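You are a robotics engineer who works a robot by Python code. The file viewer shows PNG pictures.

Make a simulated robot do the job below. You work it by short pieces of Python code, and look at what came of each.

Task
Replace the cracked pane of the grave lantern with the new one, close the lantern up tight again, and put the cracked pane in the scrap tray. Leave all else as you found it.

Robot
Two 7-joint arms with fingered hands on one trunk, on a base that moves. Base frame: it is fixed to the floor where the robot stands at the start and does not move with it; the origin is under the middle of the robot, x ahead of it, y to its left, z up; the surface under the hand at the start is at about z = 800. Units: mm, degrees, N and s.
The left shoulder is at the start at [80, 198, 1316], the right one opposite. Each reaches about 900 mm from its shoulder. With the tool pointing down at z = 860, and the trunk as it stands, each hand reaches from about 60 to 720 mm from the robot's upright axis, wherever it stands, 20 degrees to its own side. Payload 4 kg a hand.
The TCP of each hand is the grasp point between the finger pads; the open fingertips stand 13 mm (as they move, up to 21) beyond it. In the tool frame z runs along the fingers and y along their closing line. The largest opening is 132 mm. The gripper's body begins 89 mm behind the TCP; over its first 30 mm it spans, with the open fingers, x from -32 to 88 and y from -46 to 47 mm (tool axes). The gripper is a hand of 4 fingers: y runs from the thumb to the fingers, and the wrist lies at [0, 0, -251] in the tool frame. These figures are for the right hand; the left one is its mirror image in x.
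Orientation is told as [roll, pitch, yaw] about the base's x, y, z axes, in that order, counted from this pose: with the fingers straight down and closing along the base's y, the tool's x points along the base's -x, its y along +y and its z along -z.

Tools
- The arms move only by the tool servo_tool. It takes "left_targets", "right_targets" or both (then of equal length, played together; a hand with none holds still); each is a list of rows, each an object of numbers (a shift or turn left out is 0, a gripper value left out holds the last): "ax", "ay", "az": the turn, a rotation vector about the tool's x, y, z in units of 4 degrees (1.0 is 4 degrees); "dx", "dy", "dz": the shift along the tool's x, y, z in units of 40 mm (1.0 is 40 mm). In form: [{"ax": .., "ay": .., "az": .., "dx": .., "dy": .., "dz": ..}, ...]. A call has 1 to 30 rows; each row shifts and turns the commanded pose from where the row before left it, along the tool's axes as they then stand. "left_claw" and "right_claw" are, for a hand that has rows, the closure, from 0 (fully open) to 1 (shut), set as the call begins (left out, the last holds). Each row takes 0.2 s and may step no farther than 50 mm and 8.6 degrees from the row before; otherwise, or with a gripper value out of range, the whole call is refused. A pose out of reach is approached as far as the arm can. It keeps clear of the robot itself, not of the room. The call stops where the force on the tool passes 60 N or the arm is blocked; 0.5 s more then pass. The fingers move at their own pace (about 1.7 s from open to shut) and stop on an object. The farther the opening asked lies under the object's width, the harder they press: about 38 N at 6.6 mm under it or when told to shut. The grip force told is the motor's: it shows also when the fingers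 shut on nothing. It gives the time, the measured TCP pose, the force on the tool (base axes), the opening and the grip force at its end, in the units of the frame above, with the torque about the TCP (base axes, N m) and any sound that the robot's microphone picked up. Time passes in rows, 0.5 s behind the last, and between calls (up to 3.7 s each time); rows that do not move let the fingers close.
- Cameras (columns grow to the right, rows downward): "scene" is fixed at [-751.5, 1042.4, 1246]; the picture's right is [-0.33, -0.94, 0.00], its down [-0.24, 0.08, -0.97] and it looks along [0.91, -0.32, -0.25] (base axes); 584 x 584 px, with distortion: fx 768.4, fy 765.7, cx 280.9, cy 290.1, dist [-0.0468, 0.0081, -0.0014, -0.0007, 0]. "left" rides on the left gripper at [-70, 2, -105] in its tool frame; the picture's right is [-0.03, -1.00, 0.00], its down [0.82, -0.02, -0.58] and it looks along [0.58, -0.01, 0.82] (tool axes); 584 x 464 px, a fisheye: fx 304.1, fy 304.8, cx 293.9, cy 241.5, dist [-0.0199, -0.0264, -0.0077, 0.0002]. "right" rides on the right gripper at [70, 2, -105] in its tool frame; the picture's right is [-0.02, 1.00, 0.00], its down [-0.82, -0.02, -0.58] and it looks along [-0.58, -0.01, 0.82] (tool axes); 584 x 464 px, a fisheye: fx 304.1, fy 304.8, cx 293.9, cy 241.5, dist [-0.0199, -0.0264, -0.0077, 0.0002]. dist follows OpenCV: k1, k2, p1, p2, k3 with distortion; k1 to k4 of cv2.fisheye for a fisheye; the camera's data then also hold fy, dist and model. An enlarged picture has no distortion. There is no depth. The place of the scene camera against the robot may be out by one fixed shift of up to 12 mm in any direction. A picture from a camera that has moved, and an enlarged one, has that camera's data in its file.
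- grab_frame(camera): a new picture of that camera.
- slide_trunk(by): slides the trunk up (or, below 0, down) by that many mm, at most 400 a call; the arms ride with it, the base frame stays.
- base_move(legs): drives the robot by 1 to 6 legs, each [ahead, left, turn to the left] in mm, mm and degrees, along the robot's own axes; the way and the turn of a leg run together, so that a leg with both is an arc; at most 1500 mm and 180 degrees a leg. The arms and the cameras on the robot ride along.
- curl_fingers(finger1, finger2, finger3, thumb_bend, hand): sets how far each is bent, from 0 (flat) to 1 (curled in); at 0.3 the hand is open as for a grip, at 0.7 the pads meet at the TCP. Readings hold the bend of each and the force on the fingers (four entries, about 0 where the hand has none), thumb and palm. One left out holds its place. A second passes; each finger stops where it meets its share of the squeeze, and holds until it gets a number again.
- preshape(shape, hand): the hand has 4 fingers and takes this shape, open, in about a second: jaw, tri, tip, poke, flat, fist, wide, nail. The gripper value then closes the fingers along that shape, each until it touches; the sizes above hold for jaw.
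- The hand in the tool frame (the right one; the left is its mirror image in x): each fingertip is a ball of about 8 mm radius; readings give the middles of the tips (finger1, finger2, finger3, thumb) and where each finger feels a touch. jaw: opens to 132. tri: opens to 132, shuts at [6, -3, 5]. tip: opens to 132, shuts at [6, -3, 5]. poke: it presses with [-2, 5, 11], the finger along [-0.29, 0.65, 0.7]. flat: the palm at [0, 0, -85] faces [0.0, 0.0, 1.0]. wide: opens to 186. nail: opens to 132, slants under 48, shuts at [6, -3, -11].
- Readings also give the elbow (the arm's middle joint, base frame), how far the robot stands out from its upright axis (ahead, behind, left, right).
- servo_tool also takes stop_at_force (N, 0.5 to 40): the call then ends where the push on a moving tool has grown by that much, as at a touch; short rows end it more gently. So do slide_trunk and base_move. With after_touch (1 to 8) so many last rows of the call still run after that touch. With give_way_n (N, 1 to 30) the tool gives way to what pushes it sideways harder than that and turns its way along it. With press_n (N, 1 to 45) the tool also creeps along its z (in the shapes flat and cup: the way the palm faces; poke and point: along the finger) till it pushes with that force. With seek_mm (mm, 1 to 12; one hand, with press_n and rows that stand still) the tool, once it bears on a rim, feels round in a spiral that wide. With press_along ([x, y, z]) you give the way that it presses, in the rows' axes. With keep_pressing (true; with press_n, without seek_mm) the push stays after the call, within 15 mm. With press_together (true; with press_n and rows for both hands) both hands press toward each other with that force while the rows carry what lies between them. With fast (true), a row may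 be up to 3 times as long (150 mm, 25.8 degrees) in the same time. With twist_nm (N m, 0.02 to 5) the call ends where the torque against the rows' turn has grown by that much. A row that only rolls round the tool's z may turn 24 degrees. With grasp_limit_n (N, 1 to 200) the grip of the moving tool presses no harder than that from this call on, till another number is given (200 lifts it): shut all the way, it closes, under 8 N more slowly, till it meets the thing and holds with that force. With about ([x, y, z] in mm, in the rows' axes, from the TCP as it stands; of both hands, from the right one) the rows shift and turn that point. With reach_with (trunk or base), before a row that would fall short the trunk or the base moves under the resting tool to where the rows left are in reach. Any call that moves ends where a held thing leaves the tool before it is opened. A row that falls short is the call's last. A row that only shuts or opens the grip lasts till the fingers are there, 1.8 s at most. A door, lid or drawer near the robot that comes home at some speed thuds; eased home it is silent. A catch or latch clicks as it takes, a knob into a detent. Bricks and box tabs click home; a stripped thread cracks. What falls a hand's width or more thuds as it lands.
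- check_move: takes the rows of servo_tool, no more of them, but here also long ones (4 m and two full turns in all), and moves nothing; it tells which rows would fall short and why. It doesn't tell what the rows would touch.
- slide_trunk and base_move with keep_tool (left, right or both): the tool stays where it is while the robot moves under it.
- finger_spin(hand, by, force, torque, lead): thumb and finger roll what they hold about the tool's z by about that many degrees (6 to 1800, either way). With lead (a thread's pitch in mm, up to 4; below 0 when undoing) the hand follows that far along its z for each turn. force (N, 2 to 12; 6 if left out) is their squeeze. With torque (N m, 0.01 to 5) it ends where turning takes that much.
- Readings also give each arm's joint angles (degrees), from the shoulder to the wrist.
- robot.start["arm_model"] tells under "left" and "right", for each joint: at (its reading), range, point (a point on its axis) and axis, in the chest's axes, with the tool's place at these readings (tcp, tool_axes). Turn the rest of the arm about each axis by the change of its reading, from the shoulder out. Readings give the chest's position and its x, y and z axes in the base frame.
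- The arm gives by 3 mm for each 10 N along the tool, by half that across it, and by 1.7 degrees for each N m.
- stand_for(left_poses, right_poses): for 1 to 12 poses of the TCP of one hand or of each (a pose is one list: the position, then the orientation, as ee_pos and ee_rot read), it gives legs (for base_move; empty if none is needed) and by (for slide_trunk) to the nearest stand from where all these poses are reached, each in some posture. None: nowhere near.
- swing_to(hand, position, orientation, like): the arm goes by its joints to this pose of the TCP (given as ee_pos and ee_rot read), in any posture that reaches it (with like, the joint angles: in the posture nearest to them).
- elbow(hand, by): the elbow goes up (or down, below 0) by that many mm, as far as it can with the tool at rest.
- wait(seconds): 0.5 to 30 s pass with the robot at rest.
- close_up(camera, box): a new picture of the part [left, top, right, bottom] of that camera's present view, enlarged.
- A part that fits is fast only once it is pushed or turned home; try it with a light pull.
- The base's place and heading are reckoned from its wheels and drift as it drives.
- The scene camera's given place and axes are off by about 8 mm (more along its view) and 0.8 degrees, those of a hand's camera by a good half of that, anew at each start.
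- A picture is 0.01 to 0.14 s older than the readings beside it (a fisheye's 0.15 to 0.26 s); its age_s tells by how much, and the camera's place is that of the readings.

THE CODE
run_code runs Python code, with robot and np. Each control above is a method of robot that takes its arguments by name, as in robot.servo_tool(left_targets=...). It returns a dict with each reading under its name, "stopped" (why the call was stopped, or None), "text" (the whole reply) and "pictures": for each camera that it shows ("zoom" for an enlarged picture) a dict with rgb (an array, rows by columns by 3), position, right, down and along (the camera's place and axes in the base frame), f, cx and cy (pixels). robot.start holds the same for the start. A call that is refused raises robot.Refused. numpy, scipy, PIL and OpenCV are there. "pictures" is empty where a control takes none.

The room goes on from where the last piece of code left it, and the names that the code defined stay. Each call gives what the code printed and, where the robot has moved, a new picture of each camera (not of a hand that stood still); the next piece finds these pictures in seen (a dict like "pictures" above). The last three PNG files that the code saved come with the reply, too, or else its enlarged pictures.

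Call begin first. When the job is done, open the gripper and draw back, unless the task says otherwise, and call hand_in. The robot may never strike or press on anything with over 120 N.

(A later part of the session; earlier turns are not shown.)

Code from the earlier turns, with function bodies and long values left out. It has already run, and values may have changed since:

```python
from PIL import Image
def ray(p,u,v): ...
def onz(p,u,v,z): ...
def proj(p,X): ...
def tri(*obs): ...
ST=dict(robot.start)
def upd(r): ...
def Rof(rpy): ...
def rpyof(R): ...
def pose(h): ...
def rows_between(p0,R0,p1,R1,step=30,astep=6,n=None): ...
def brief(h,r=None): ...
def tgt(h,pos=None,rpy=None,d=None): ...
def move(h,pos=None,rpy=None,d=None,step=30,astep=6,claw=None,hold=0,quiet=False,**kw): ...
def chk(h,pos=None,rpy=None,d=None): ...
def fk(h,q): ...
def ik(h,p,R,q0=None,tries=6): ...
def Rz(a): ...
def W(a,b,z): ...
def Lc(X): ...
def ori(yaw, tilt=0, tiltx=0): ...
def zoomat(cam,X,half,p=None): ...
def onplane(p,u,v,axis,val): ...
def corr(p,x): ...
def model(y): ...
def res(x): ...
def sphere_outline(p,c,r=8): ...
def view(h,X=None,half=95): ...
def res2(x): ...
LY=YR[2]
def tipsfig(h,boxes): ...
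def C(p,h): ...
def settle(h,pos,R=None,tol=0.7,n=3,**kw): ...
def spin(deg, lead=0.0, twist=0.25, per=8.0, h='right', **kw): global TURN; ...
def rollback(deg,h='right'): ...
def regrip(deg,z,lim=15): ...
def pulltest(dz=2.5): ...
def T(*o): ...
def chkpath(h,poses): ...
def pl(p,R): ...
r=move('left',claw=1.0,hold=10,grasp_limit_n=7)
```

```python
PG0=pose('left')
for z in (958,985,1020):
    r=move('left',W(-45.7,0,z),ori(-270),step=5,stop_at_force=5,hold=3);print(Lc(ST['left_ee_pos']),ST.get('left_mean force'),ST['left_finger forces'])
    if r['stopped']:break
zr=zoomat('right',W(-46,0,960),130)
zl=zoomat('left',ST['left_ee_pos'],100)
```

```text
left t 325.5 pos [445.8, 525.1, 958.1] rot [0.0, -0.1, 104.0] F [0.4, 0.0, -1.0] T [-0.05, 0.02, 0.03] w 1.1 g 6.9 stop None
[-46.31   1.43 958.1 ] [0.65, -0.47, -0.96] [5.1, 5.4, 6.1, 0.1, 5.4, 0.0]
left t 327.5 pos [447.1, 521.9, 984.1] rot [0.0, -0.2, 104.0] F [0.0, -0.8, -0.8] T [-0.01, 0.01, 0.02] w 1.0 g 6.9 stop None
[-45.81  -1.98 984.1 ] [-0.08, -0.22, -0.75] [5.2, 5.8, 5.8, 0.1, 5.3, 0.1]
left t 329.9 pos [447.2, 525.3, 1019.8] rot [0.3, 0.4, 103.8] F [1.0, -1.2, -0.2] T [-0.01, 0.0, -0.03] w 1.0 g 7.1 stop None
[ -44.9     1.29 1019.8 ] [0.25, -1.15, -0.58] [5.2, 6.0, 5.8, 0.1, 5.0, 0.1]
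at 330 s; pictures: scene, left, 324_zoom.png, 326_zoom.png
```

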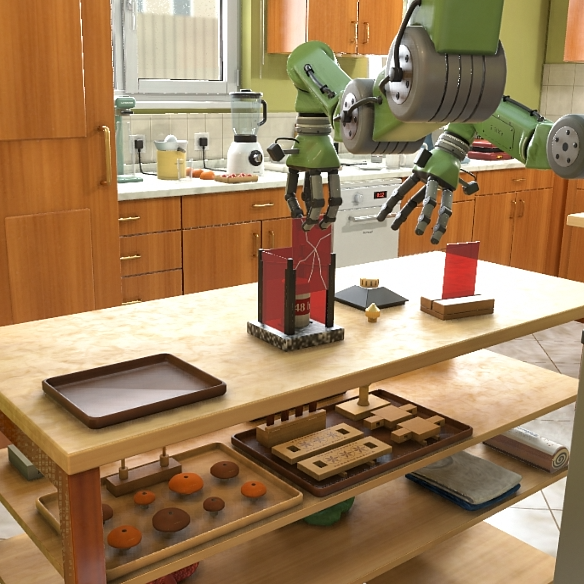

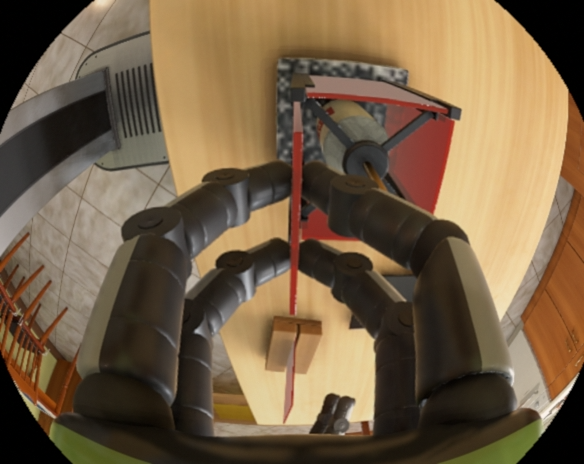

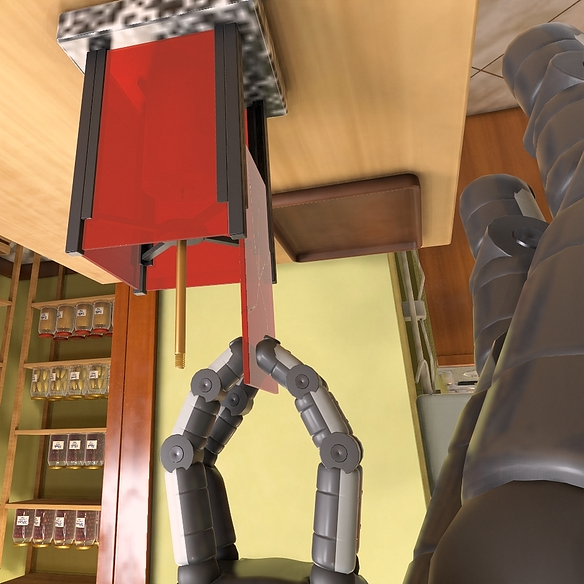

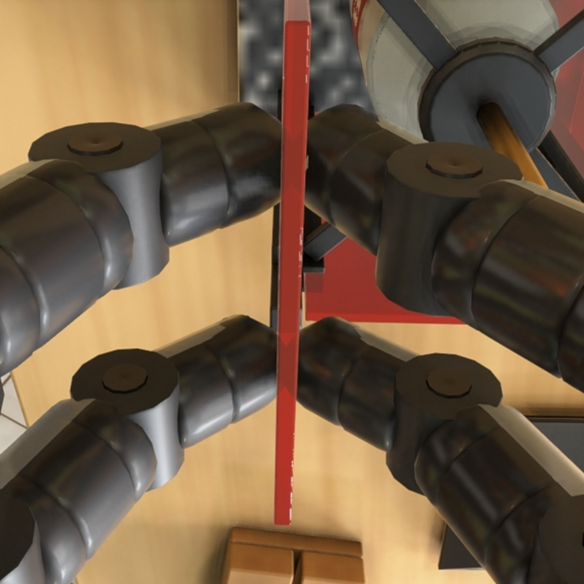

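```python
for dz in (30,25,30):
    r=move('left',d=[0,0,dz],step=5,stop_at_force=5,hold=3);print(Lc(ST['left_ee_pos']),ST.get('left_mean force'))
    if r['stopped']:break
upd(robot.wait(seconds=0.5))
zr=zoomat('right',W(-46,0,1020),130);CP=(pose('left'),zr)
zs=robot.close_up(camera='scene',box=[220,150,400,360])
```

```text
left t 332.2 pos [444.9, 524.8, 1051.6] rot [0.1, 0.5, 103.3] F [0.5, 0.3, -0.7] T [-0.03, -0.02, 0.0] w 1.5 g 6.6 stop None
[ -47.25    1.36 1051.6 ] [-0.41, 0.0, -0.65]
left t 334.0 pos [445.5, 525.9, 1075.5] rot [0.2, 0.4, 103.4] F [-0.8, 0.0, -0.4] T [-0.02, -0.01, -0.01] w 2.0 g 7.0 stop None
[ -46.41    2.28 1075.5 ] [-0.25, 0.19, -0.73]
left t 336.0 pos [445.5, 525.4, 1105.5] rot [0.2, 0.4, 103.4] F [-0.9, 0.3, -1.1] T [0.0, 0.01, -0.01] w 1.6 g 7.1 stop None
[ -46.53    1.8  1105.5 ] [-0.24, 0.0, -0.96]
at 337 s; pictures: scene, left, 333_zoom.png, 334_zoom.png
```

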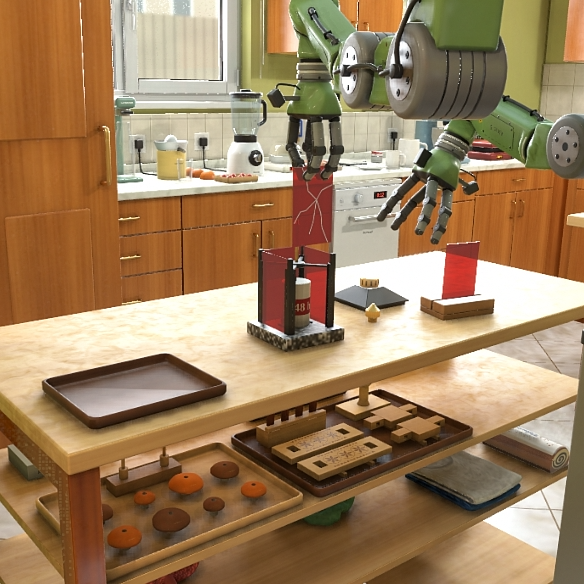

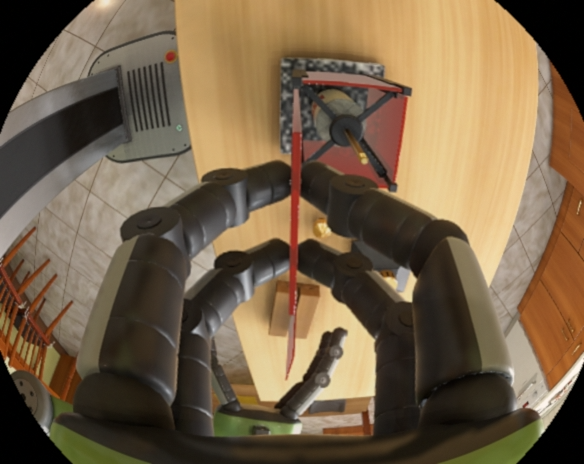

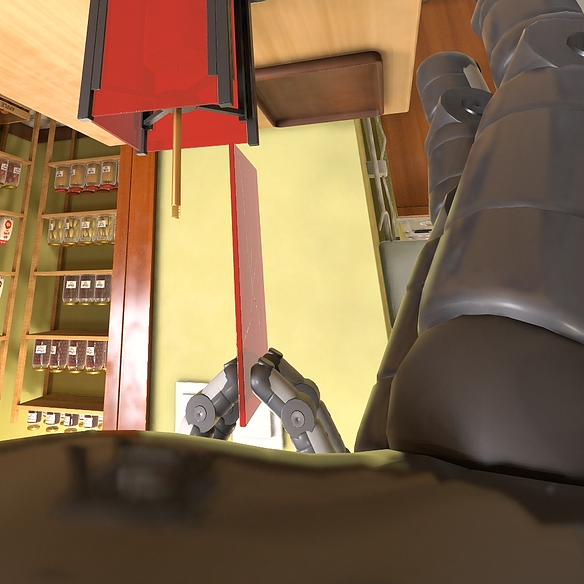

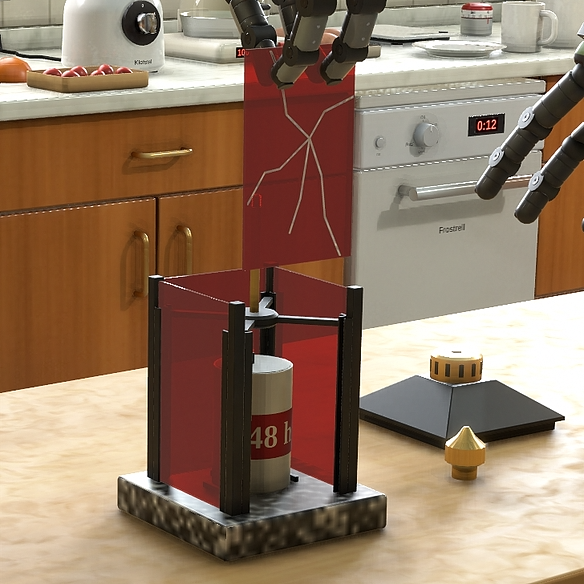

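```python
q=C(zr,'right');print(onplane(q,231,145,1,-39.5),onplane(q,243,426,1,-39.5),Lc(CP[0][0]))
move('left',W(-100,20,1110),ori(-270),step=12)
move('left',W(-95,200,1080),ori(-240),step=15,astep=4)
move('left',W(-92,340,1020),ori(-190),step=15,astep=4)
upd(robot.wait(seconds=0.5))
LT=robot.grab_frame(camera='left')['pictures']['left']
print(ST['left_joint angles'])
```

```text
[-47.43 -39.5  983.92] [ -48.67  -39.5  1116.29] [ -46.26    1.63 1105.6 ]
left t 338.0 pos [388.3, 532.0, 1111.2] rot [-0.1, -0.2, 104.2] F [0.4, 0.3, -0.9] T [-0.04, -0.05, 0.0] w 1.6 g 7.2 stop None
left t 341.4 pos [353.5, 705.9, 1079.2] rot [-0.2, 0.1, 133.8] F [0.1, -0.4, -1.0] T [0.04, -0.01, 0.0] w 1.6 g 7.4 stop None
left t 344.6 pos [319.7, 841.4, 1018.0] rot [0.0, -0.2, -176.3] F [-0.8, 0.3, -1.3] T [-0.02, -0.02, 0.0] w 1.6 g 7.7 stop None
[20.2, -4.4, 61.9, 53.8, 122.4, 144.7, -0.5]
at 345 s; pictures: scene, left
```

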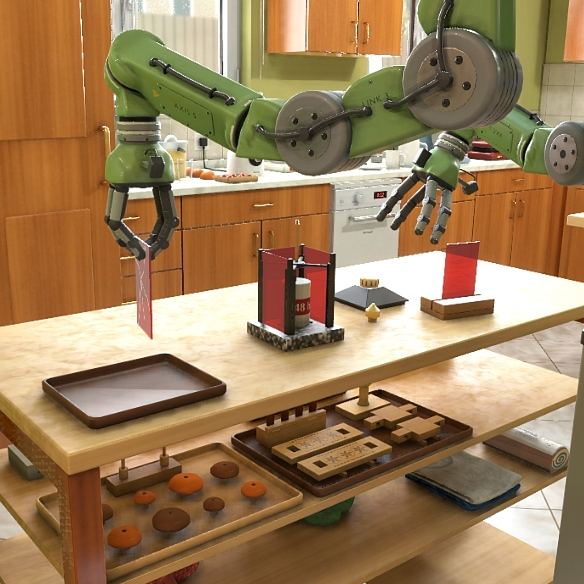

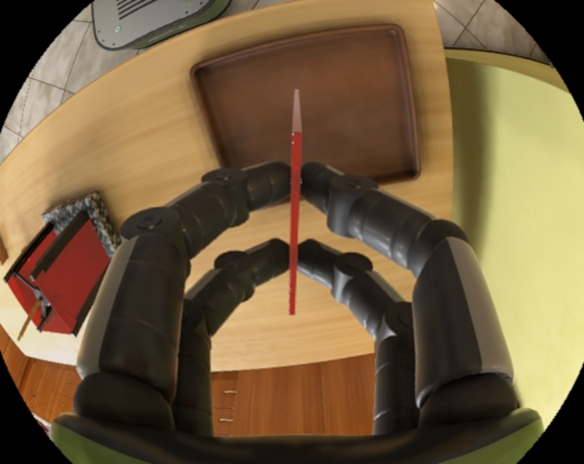

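```python
q=C(LT,'left')
for uv in [(191,68),(403,22),(420,178)]: print(onplane(q,*uv,2,819))
EDGE=W(-86,425,805)
def laypose(t,lift=0,L=122):
    R=ori(-190,0,t);return EDGE+[0,0,lift]-L*R[:,2],R
p,R=laypose(35,50);print(Lc(p),Lc(p-251*R[:,2]))
move('left',p,R,step=10,astep=3,hold=2)
p,R=laypose(35,15);move('left',p,R,step=6,hold=2,stop_at_force=2)
zs=robot.close_up(camera='scene',box=[30,230,280,440])
print(ST['left_fingertips'],ST['left_finger forces'])
```

```text
[-170.86  246.79  819.  ]
[-190.77  461.58  819.  ]
[-13.53 471.09 819.  ]
[-98.15 356.09 954.94] [-123.15  214.31 1160.54]
left t 348.1 pos [309.7, 856.9, 955.1] rot [-35.0, 0.4, -176.4] F [0.6, 0.4, 0.1] T [-0.03, 0.0, -0.01] w 1.9 g 7.1 stop None
left t 350.0 pos [311.2, 857.8, 920.1] rot [-35.0, -0.2, -175.9] F [0.1, 0.8, -0.4] T [0.0, -0.01, -0.01] w 1.9 g 7.1 stop None
[[-18.0, 7.6, 5.1], [18.2, 7.2, 4.9], [17.6, -6.2, 4.4], [-17.8, -7.2, 3.8]] [5.8, 5.4, 5.3, 0.0, 5.6, 0.0]
at 350 s; pictures: scene, left, 344_zoom.png
```

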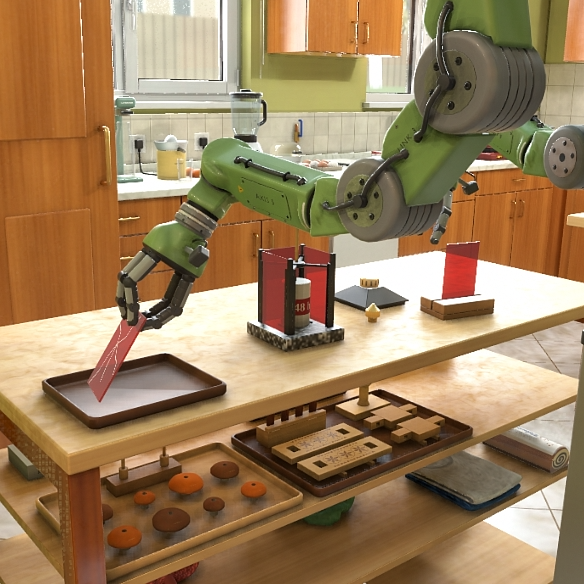

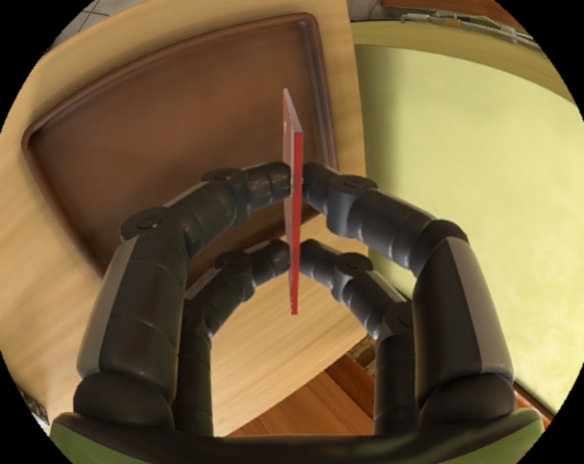

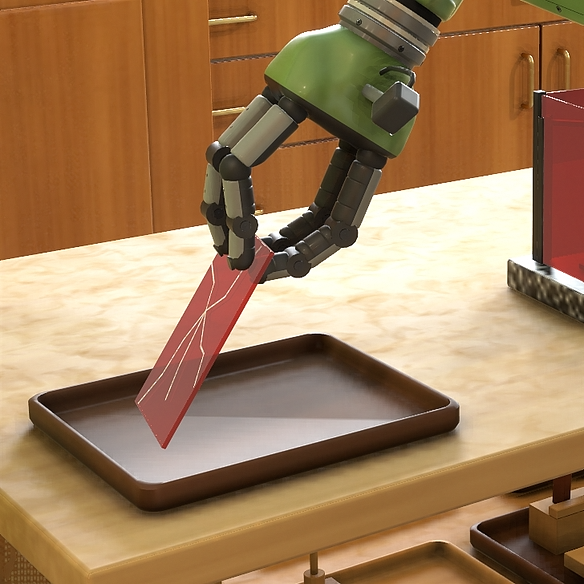

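```python
def pane_sag():
    p=robot.grab_frame(camera='left')['pictures']['left'];return p
p,R=laypose(38,2);r=move('left',p,R,step=3,astep=1.5,hold=3,stop_at_force=2);print(ST.get('left_mean force'))
im1=robot.close_up(camera='left',box=[245,70,345,170])['pictures']['zoom']['rgb']
p,R=laypose(48,-2);r=move('left',p,R,step=4,astep=2,hold=3,stop_at_force=2);print(ST.get('left_mean force'),Lc(ST['left_ee_pos']))
im2=robot.close_up(camera='left',box=[245,70,345,170])['pictures']['zoom']['rgb']
zs=robot.close_up(camera='scene',box=[30,230,280,440])['pictures']['zoom']
Image.fromarray(np.hstack([im1,im2])).save('a.png');Image.fromarray(zs['rgb']).save('b.png')
```

```text
left t 352.0 pos [310.1, 852.1, 903.1] rot [-37.6, 0.0, -176.2] F [-0.9, -0.7, 0.1] T [0.0, 0.0, -0.02] w 1.8 g 7.0 stop None
[0.43, -0.34, -0.02]
left t 354.2 pos [311.5, 835.4, 883.7] rot [-48.1, 0.1, -176.1] F [0.5, -0.3, 0.1] T [0.03, 0.01, -0.04] w 1.7 g 7.6 stop None
[0.09, -0.24, 0.16] [-102.51  334.85  883.7 ]
at 354 s; pictures: scene, left, a.png, b.png
```

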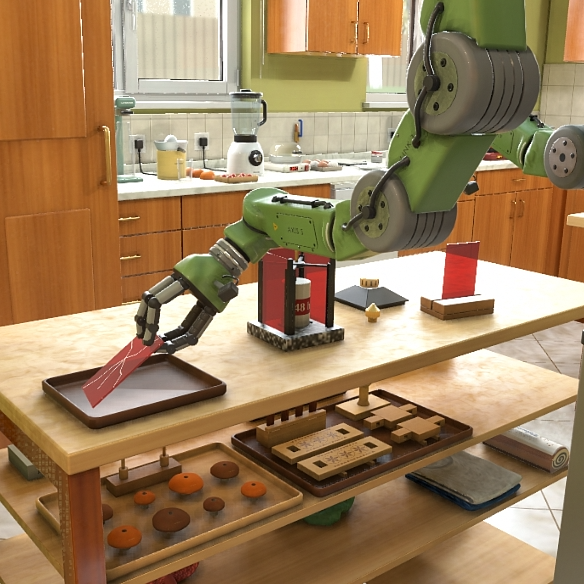

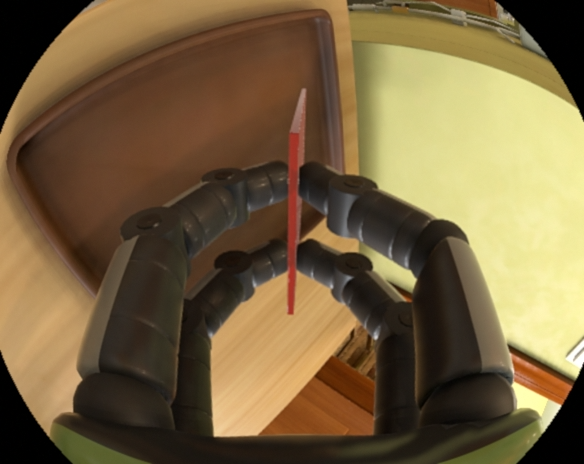

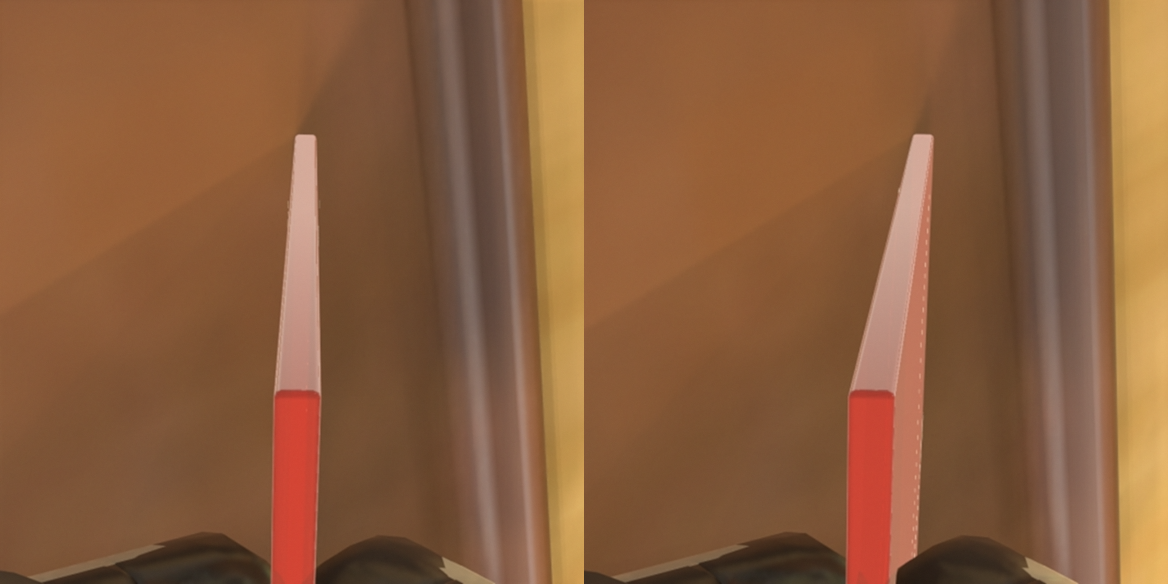

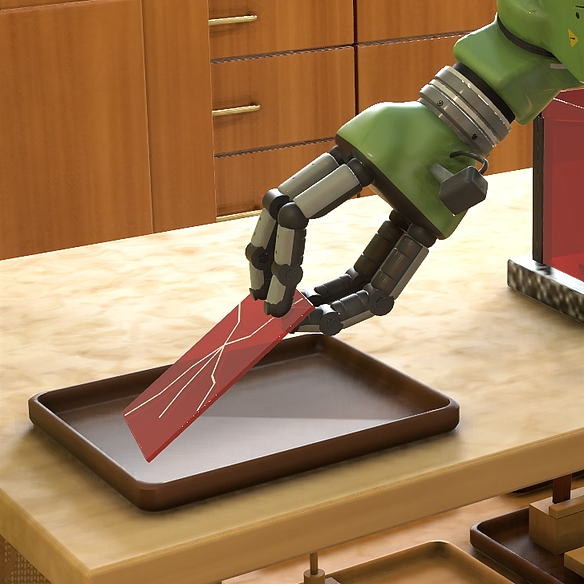

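```python
move('left',claw=0.85,hold=3)
move('left',claw=0.65,hold=4);print(ST['left_fingertips'])
uh=Rz(LY-10)@np.array([0,1.,0]);zh=np.array([0,0,1.])
def ballpose(phi,s,t,yb=31.3):
    f=np.radians(phi);d=-uh*np.cos(f)+zh*np.sin(f);n=uh*np.sin(f)+zh*np.cos(f)
    ball=EDGE+s*d-8*n;R=ori(-190,0,t);return ball-R@np.array([0,yb,5.5]),R
P,R=pose('left');ball=P+R@np.array([0,31.3,5.5]);print('ball rel',(ball-EDGE)@uh,(ball-EDGE)[2])
zs1=robot.close_up(camera='scene',box=[30,260,250,440])['pictures']['zoom']
p,R=ballpose(22,122,38);print(Lc(p));r=move('left',p,R,step=3,astep=1.5,hold=2,stop_at_force=2.5)
zs2=robot.close_up(camera='scene',box=[30,260,250,440])['pictures']['zoom']
Image.fromarray(np.hstack([zs1['rgb'],zs2['rgb']])).save('a.png')
```

```text
left t 356.0 pos [311.6, 835.5, 883.7] rot [-48.1, 0.1, -176.1] F [0.4, 0.7, -0.7] T [-0.03, 0.05, 0.0] w 18.6 g 0.0 stop None
left t 357.6 pos [311.6, 835.5, 883.6] rot [-48.1, 0.1, -176.1] F [0.4, -1.0, 0.1] T [0.01, 0.02, 0.01] w 45.4 g 0.1 stop None
[[-18.1, 30.5, 5.4], [17.3, 31.6, 5.8], [17.6, -30.8, 6.3], [-18.0, -31.4, 6.2]]
ball rel -108.36752458677654 51.630010625569184
[-102.47  331.61  866.89]
left t 359.6 pos [313.9, 832.2, 867.9] rot [-38.3, 0.0, -176.1] F [-0.1, 0.4, -0.2] T [0.03, 0.01, 0.0] w 45.4 g 0.1 stop None
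at 360 s; pictures: scene, left, a.png
```

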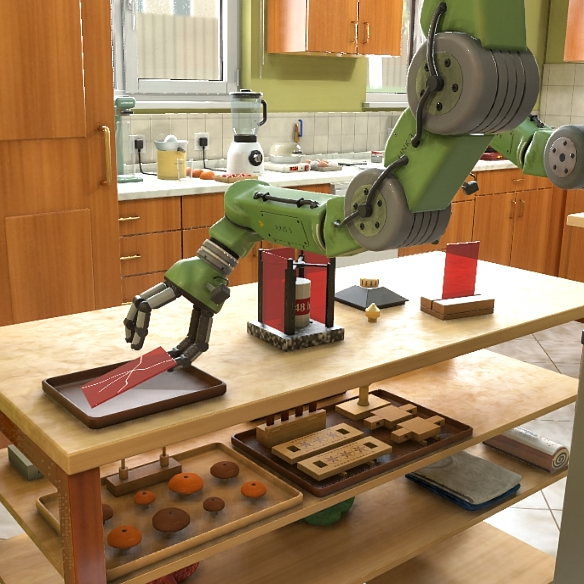

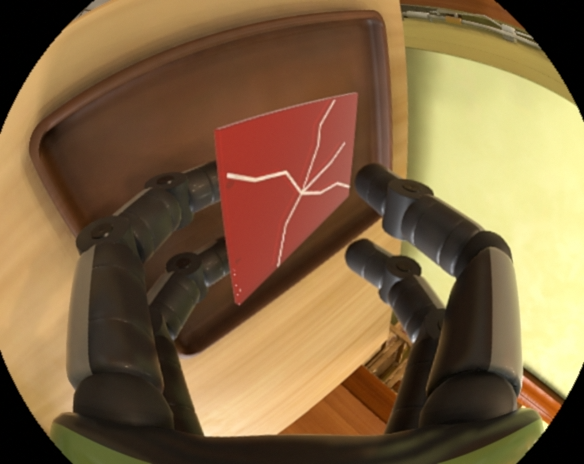

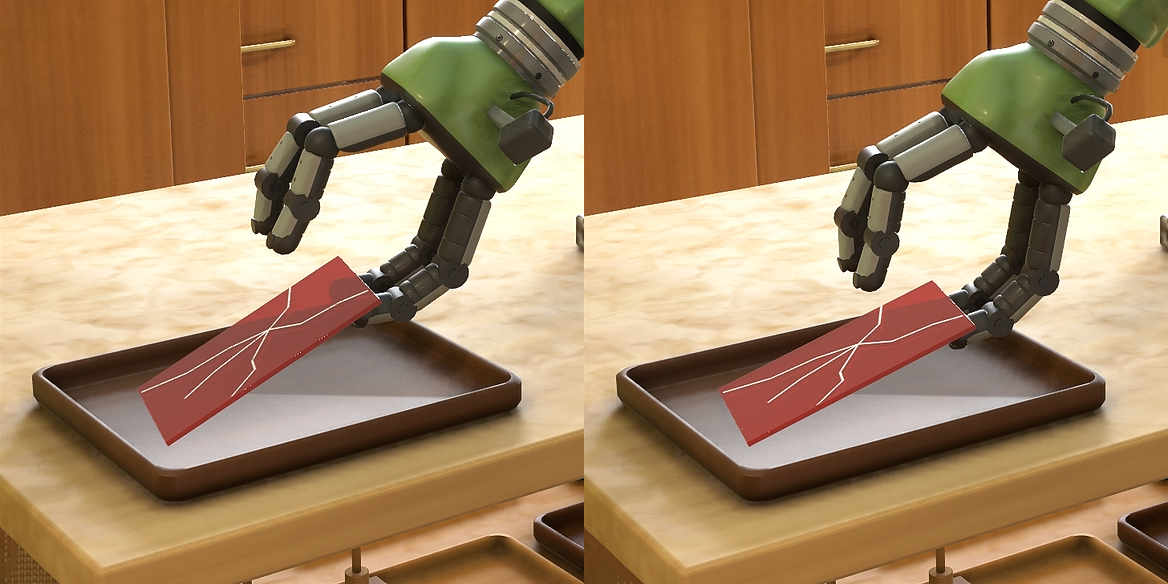

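```python
p,R=ballpose(14,126,32);r=move('left',p,R,step=3,astep=1.5,hold=1,stop_at_force=2.5)
p,R=ballpose(8.5,130,27);r=move('left',p,R,step=2,astep=1.5,hold=2,stop_at_force=2.5);print(Lc(ST['left_ee_pos']))
zs1=robot.close_up(camera='scene',box=[30,260,250,440])['pictures']['zoom']
r=move('left',d=-uh*14,step=1.5,hold=2,stop_at_force=2.5)
zs2=robot.close_up(camera='scene',box=[30,260,250,440])['pictures']['zoom']
Image.fromarray(np.hstack([zs1['rgb'],zs2['rgb']])).save('a.png')
```

```text
left t 361.5 pos [313.1, 827.0, 848.6] rot [-31.8, -0.1, -176.5] F [0.2, 1.5, 0.4] T [0.0, -0.01, -0.02] w 45.4 g 0.1 stop None
left t 363.4 pos [312.3, 820.7, 835.7] rot [-27.0, 0.0, -176.0] F [-0.1, 0.1, -0.1] T [0.0, -0.02, 0.0] w 45.4 g 0.0 stop None
[-105.25  320.38  835.7 ]
left t 366.0 pos [312.3, 809.0, 834.9] rot [-27.0, 0.0, -176.0] F [0.1, -0.1, 0.5] T [0.02, 0.01, 0.04] w 45.4 g 0.1 stop None
at 366 s; pictures: scene, left, a.png
```

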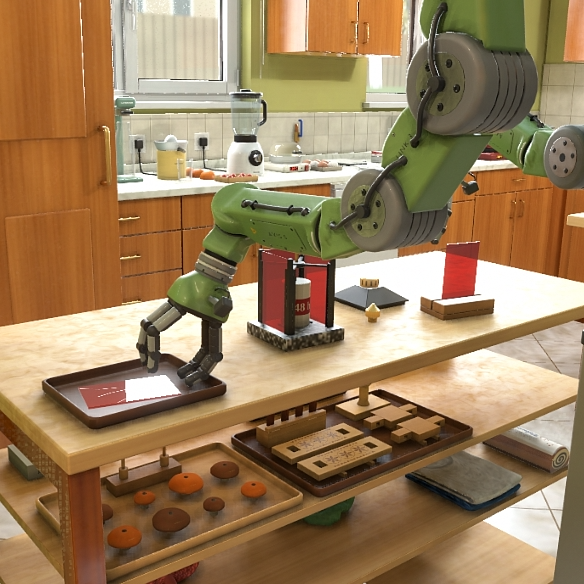

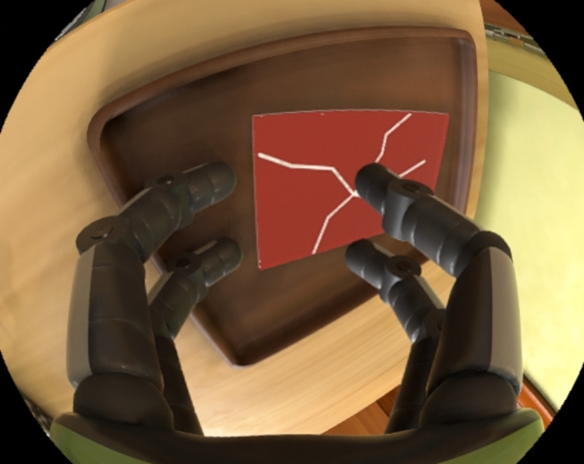

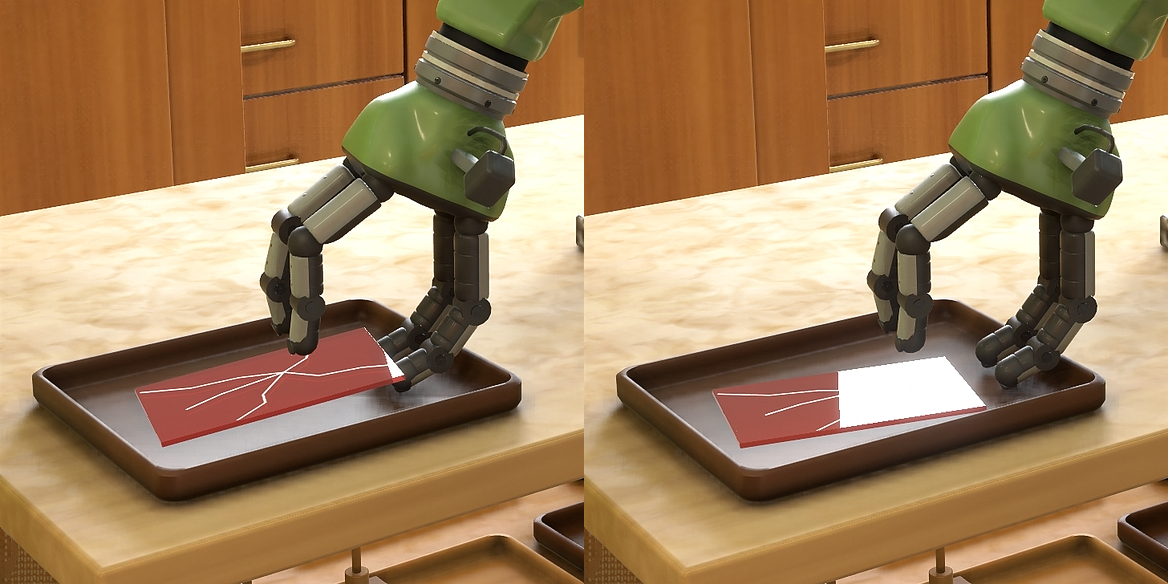

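```python
move('left',d=[0,0,50],step=10)
move('left',W(-92,300,1060),ori(-200),step=25,astep=5)
NP0=W(-52,-400,920)
move('right',W(-60,-280,1070),ori(30),step=25,astep=7)
move('right',W(-75,-390,1020),ori(5),step=25,astep=7)
vn1=view('right',NP0,110)
move('right',W(-52,-385,1020),ori(97),step=25,astep=8)
vn2=view('right',NP0,110)
Image.fromarray(np.hstack([vn1['z']['rgb'],vn2['z']['rgb']])).save('a.png')
```

```text
left t 367.4 pos [313.2, 807.5, 886.1] rot [-26.9, 0.1, -176.0] F [0.9, -0.8, -0.1] T [0.05, 0.0, 0.0] w 45.4 g 0.1 stop None
left t 369.3 pos [330.0, 803.9, 1058.5] rot [-0.1, -0.1, 173.5] F [-0.4, 0.1, -0.4] T [0.01, -0.01, 0.02] w 45.4 g 0.1 stop None
right t 371.3 pos [499.3, 250.2, 1070.1] rot [0.0, 0.1, 43.4] F [-0.4, 0.0, 0.3] T [-0.01, 0.01, -0.02] w 131.2 g 0.1 stop None
right t 372.9 pos [512.3, 137.4, 1019.8] rot [0.1, 0.0, 19.3] F [-0.5, -0.1, -0.2] T [0.01, 0.02, 0.01] w 131.2 g 0.2 stop None
right t 376.2 pos [531.9, 148.1, 1019.1] rot [-0.2, 0.3, 110.9] F [-0.2, -0.6, -0.5] T [-0.01, 0.05, -0.01] w 131.2 g 0.0 stop None
at 377 s; pictures: scene, right, left, a.png
```

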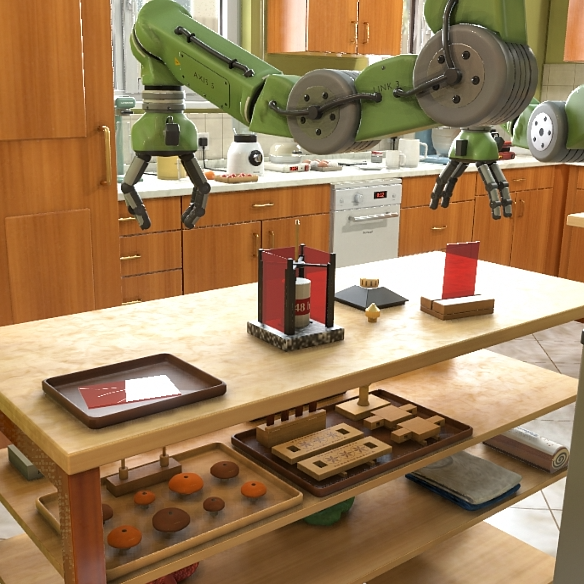

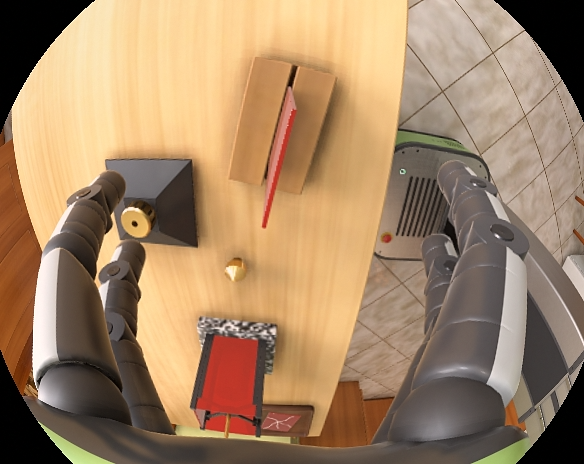

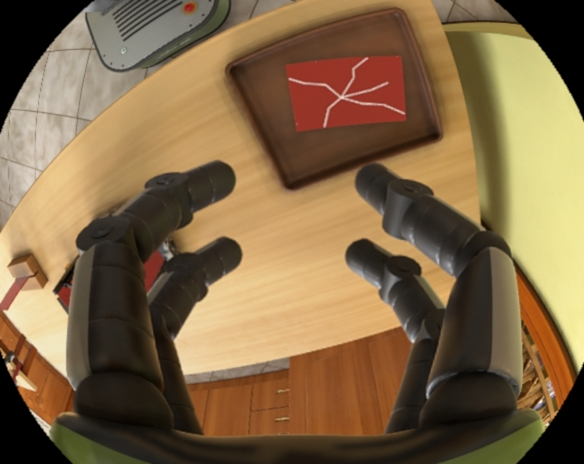

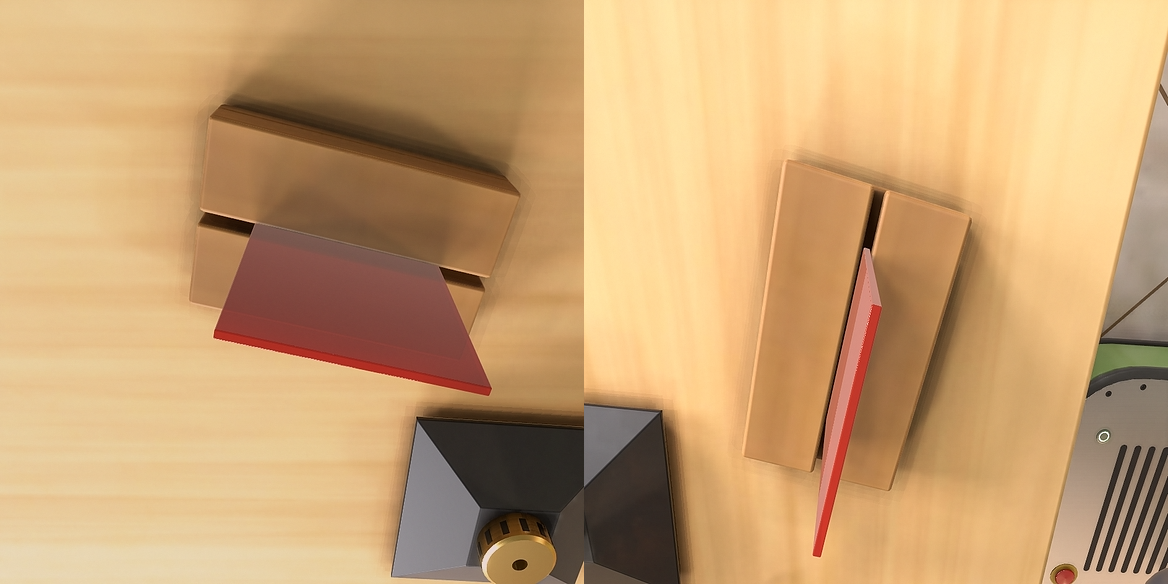

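```python
A=C(vn1['z'],'right');B=C(vn2['z'],'right')
t1=T((A,215,334.5),(B,877-584,306));t2=T((A,491,391.5),(B,817.5-584,556));print(t1,t2,np.linalg.norm(t1[0]-t2[0]))
e=t2[0]-t1[0];print('yaw',np.degrees(np.arctan2(-e[0],e[1])))
print('slot',T((A,202,210),(B,885-584,191)),T((A,489,277),(B,822-584,474)))
print('stand',T((A,210,117),(B,971-584,216)),T((A,520,194),(B,890-584,490)))
# side edge: lower points
for z in (810,822,830):
    print(z,onplane(A,254,224,2,z),onplane(A,440,267,2,z),onplane(B,866-584,248,2,z))
```

```text
(array([ -56.28, -416.94,  947.46]), [0.3, 0.3]) (array([ -44.56, -335.87,  947.58]), [0.4, 0.4]) 81.90760032733678
yaw -8.221729200859423
slot (array([ -56.92, -440.73,  826.03]), [0.1, 0.1]) (array([ -38.55, -312.52,  828.48]), [0.4, 0.4])
stand (array([ -93.77, -435.92,  829.47]), [0.2, 0.2]) (array([ -75.38, -307.8 ,  830.3 ]), [0.1, 0.1])
810 [ -48.19 -420.02  810.  ] [ -35.41 -332.14  810.  ] [ -51.09 -417.86  810.  ]
822 [ -51.65 -418.85  822.  ] [ -39.37 -334.36  822.  ] [ -51.15 -418.93  822.  ]
830 [ -53.96 -418.07  830.  ] [ -42.   -335.84  830.  ] [ -51.19 -419.63  830.  ]
at 377 s; pictures: none, as the robot has not moved
```

```python
upd(robot.preshape(shape='jaw',hand='right'))
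top=W(-50.4,-376.4,947.5)
for tx in (2.6,-2.6): print(tx,(Rz(-LY)@ori(81.8,0,tx))[:,2])
RN=ori(81.8,0,2.6)
if (Rz(-LY)@RN)[0,2]<0: RN=ori(81.8,0,-2.6)
move('right',top-RN[:,2]*45,RN,step=15,claw=0.8,hold=4)
move('right',top-RN[:,2]*15,RN,step=10,hold=1)
move('right',top+RN[:,2]*8,RN,step=5,stop_at_force=2.5,hold=2)
upd(robot.wait(seconds=0.5))
zr=zoomat('right',ST['right_ee_pos'],100)
P,R=pose('right');print('top in tool',R.T@(top-P))
```

```text
2.6 [ 0.04 -0.01 -1.  ]
-2.6 [-0.04  0.01 -1.  ]
right t 379.5 pos [530.6, 156.3, 993.3] rot [-2.5, -0.3, 95.7] F [-0.1, -0.4, 0.2] T [-0.03, 0.0, 0.01] w 33.7 g 5.1 stop None
right t 380.9 pos [531.3, 158.2, 963.2] rot [-2.7, 0.3, 95.7] F [-1.0, 0.4, 0.2] T [-0.02, -0.01, -0.01] w 27.3 g 0.0 stop None
right t 382.5 pos [533.4, 157.4, 938.7] rot [-2.8, -0.1, 95.7] F [-0.4, -0.2, -0.5] T [-0.01, 0.0, -0.01] w 27.3 g 0.1 stop None
top in tool [ 0.21  0.82 -8.85]
at 383 s; pictures: scene, right, 382_zoom.png
```

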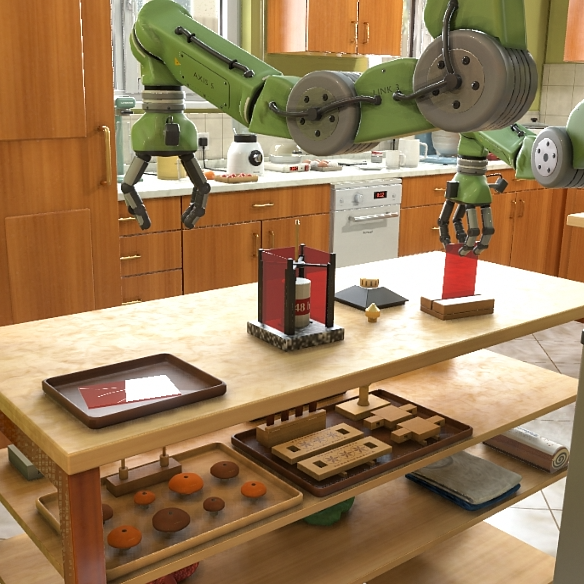

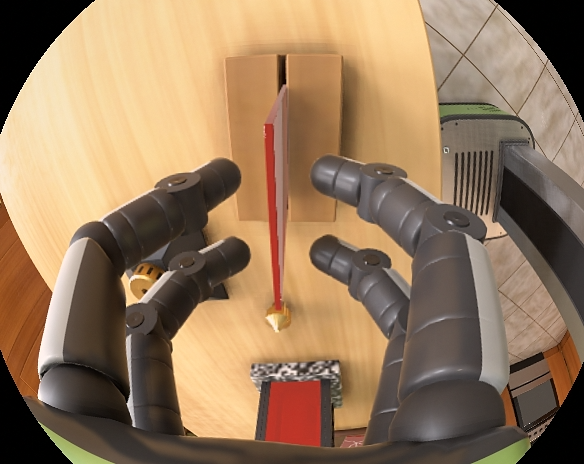

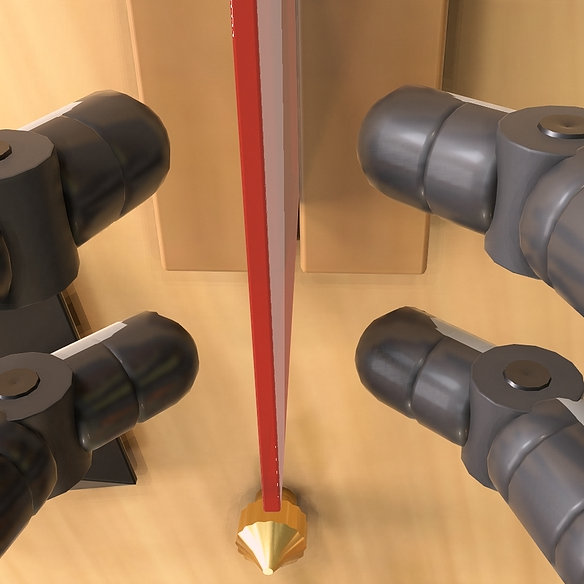

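```python
move('right',claw=0.91,hold=3,grasp_limit_n=7)
r=move('right',claw=1.0,hold=10,grasp_limit_n=7);print(ST['right_fingertips'],ST['right_finger forces'],ST['right_mean force'])
r=move('right',d=-RN[:,2]*10,step=3,hold=3,stop_at_force=4);print(ST.get('right_mean force'))
if not r['stopped']:
    r=move('right',d=-RN[:,2]*35,step=5,hold=3,stop_at_force=4);print(ST.get('right_mean force'))
zs=robot.close_up(camera='scene',box=[400,190,530,330])
```

```text
right t 384.6 pos [533.4, 157.6, 938.7] rot [-2.8, -0.1, 95.7] F [-0.3, 0.4, -0.2] T [0.0, 0.03, -0.04] w 11.0 g 0.0 stop None
right t 387.2 pos [533.5, 157.9, 938.2] rot [-2.8, -0.1, 95.7] F [0.1, 1.2, 0.1] T [0.03, 0.02, -0.06] w 0.3 g 6.8 stop None
[[18.0, 7.2, 5.0], [-18.1, 7.0, 5.7], [-18.4, -6.2, 5.1], [17.4, -7.7, 5.6]] [6.5, 6.2, 7.0, 0.1, 5.6, 0.0] [-0.03, 0.14, 0.12]
right t 388.8 pos [533.2, 157.2, 950.4] rot [-2.8, -0.2, 95.7] F [0.5, -0.5, -0.8] T [0.01, 0.01, -0.02] w 0.4 g 6.8 stop None
[-0.09, -0.06, -0.77]
right t 391.2 pos [530.6, 156.2, 984.4] rot [-2.3, -0.5, 95.6] F [0.9, -0.2, -1.1] T [0.01, 0.0, -0.02] w 0.4 g 7.0 stop None
[-0.37, 0.46, -0.45]
at 391 s; pictures: scene, right, 388_zoom.png
```

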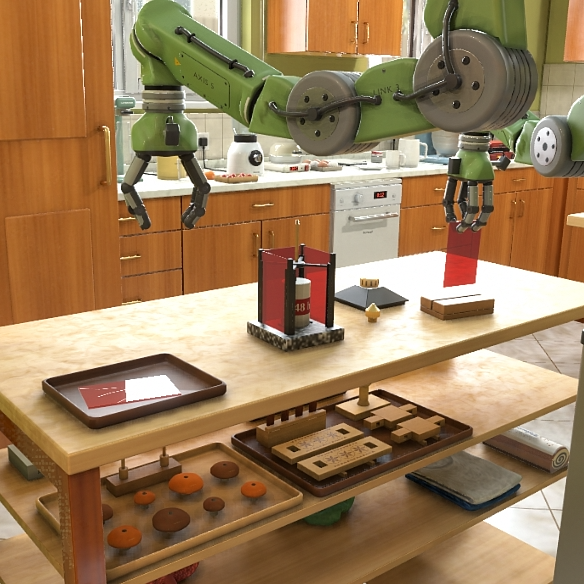

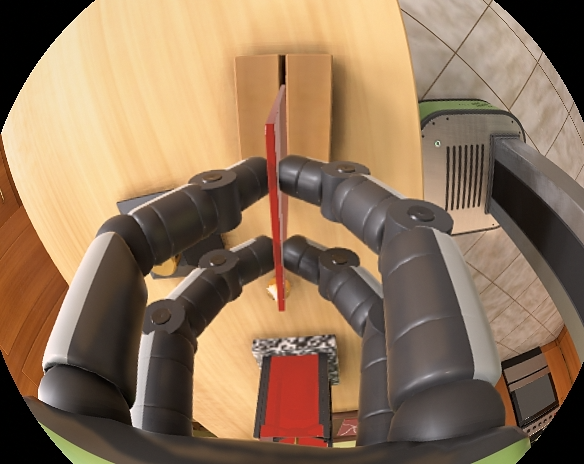

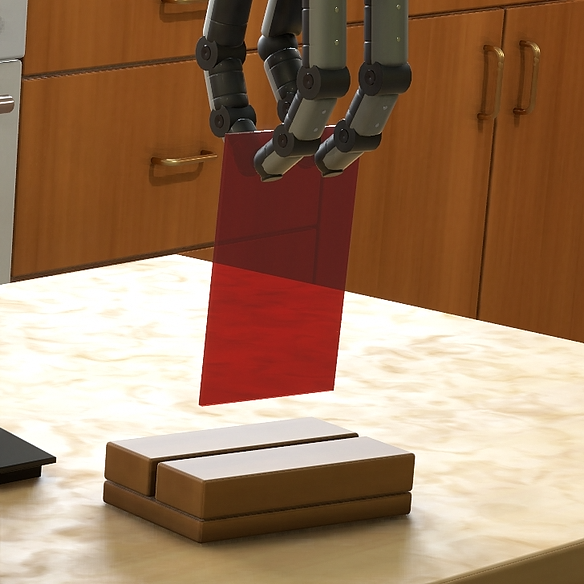

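```python
move('right',W(-50,-370,1110),ori(90),step=15,astep=2)
move('right',W(-46.3,0,1110),ori(90),step=18,hold=2)
for yaw in (-180,-200,-220):
    d=Rz(yaw+180)@np.array([-1,0,0.]);
    for tilt in (35,20):
        p=W(-46+d[0]*95,d[1]*95,940)
        print(yaw,tilt,Lc(p));chkpath('left',[(W(-190,200,1020),ori(yaw,tilt/2)),(p,ori(yaw,tilt))])
```

```text
right t 393.5 pos [531.3, 164.0, 1109.8] rot [-0.1, -0.1, 103.8] F [0.8, 0.1, -1.3] T [0.04, 0.0, -0.01] w 0.4 g 7.0 stop None
right t 398.9 pos [445.4, 525.3, 1108.1] rot [-0.1, 0.0, 103.7] F [0.5, -0.1, -1.6] T [0.02, 0.02, 0.02] w 0.4 g 6.7 stop None
-180 35 [-141.    0.  940.]
left every row is in reach
-180 20 [-141.    0.  940.]
left every row is in reach
-200 35 [-135.27   32.49  940.  ]
left every row is in reach
-200 20 [-135.27   32.49  940.  ]
left every row is in reach
-220 35 [-118.77   61.06  940.  ]
left left hand would fall short: row 26, 27, 28 (row 26: joint 3, 5 at its end (1 is at the shoulder); short by 13.0 mm and 2.0 degrees; another posture of the arm reaches the last pose; with reach_with the robot looks for a place from which the rows are in reach)
-220 20 [-118.77   61.06  940.  ]
left every row is in reach
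at 399 s; pictures: scene, right
```

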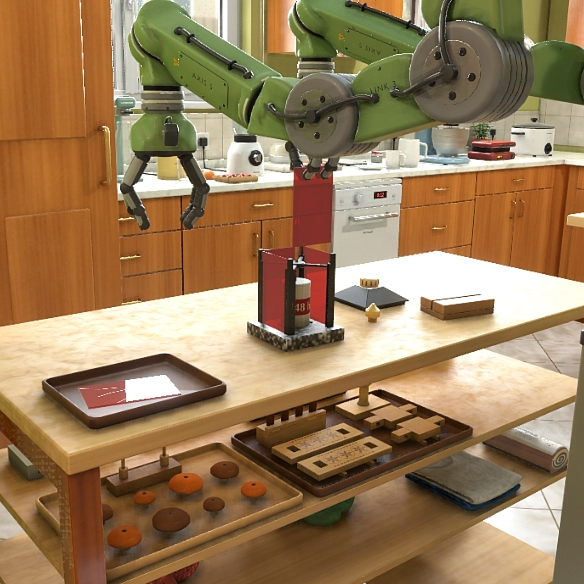

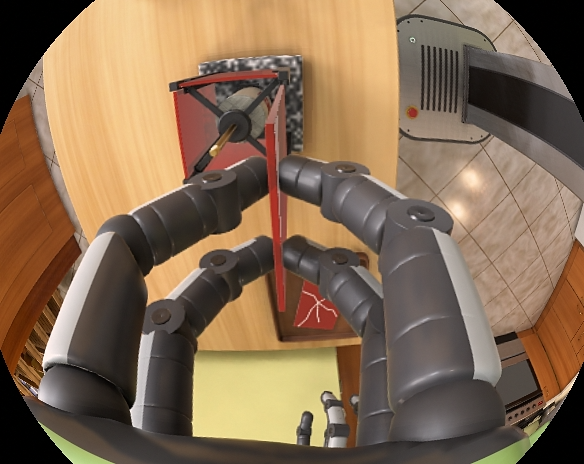

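```python
move('left',W(-200,200,1020),ori(-180,17),step=25,claw=0.0)
move('left',W(-190,10,960),ori(-180,35),step=25)
move('left',W(-135,5,950),ori(-180,35),step=15,stop_at_force=4,hold=1)
upd(robot.wait(seconds=0.5));brief('right')
zf=zoomat('left',W(-46,0,975),95)
zr=zoomat('right',W(-46,-41,965),48)
```

```text
left t 400.8 pos [249.7, 679.4, 1021.6] rot [-0.1, 17.2, -165.9] F [-1.2, -0.5, -0.3] T [-0.05, 0.01, 0.03] w 131.4 g 0.1 stop None
left t 402.8 pos [303.5, 500.6, 958.7] rot [0.0, 34.6, -166.1] F [-0.2, -0.6, 0.8] T [0.03, 0.01, 0.01] w 131.4 g 0.0 stop None
left t 405.4 pos [359.4, 506.9, 949.6] rot [-0.1, 35.2, -166.4] F [0.6, -0.4, -0.6] T [-0.02, 0.0, -0.02] w 131.4 g 0.1 stop None
right t 405.9 pos [445.5, 525.2, 1107.6] rot [-0.1, 0.0, 103.7] F [-0.6, -0.6, -1.0] T [0.02, 0.0, 0.01] w 0.4 g 7.3 stop None
at 406 s; pictures: scene, left, 404_zoom.png, 406_zoom.png
```

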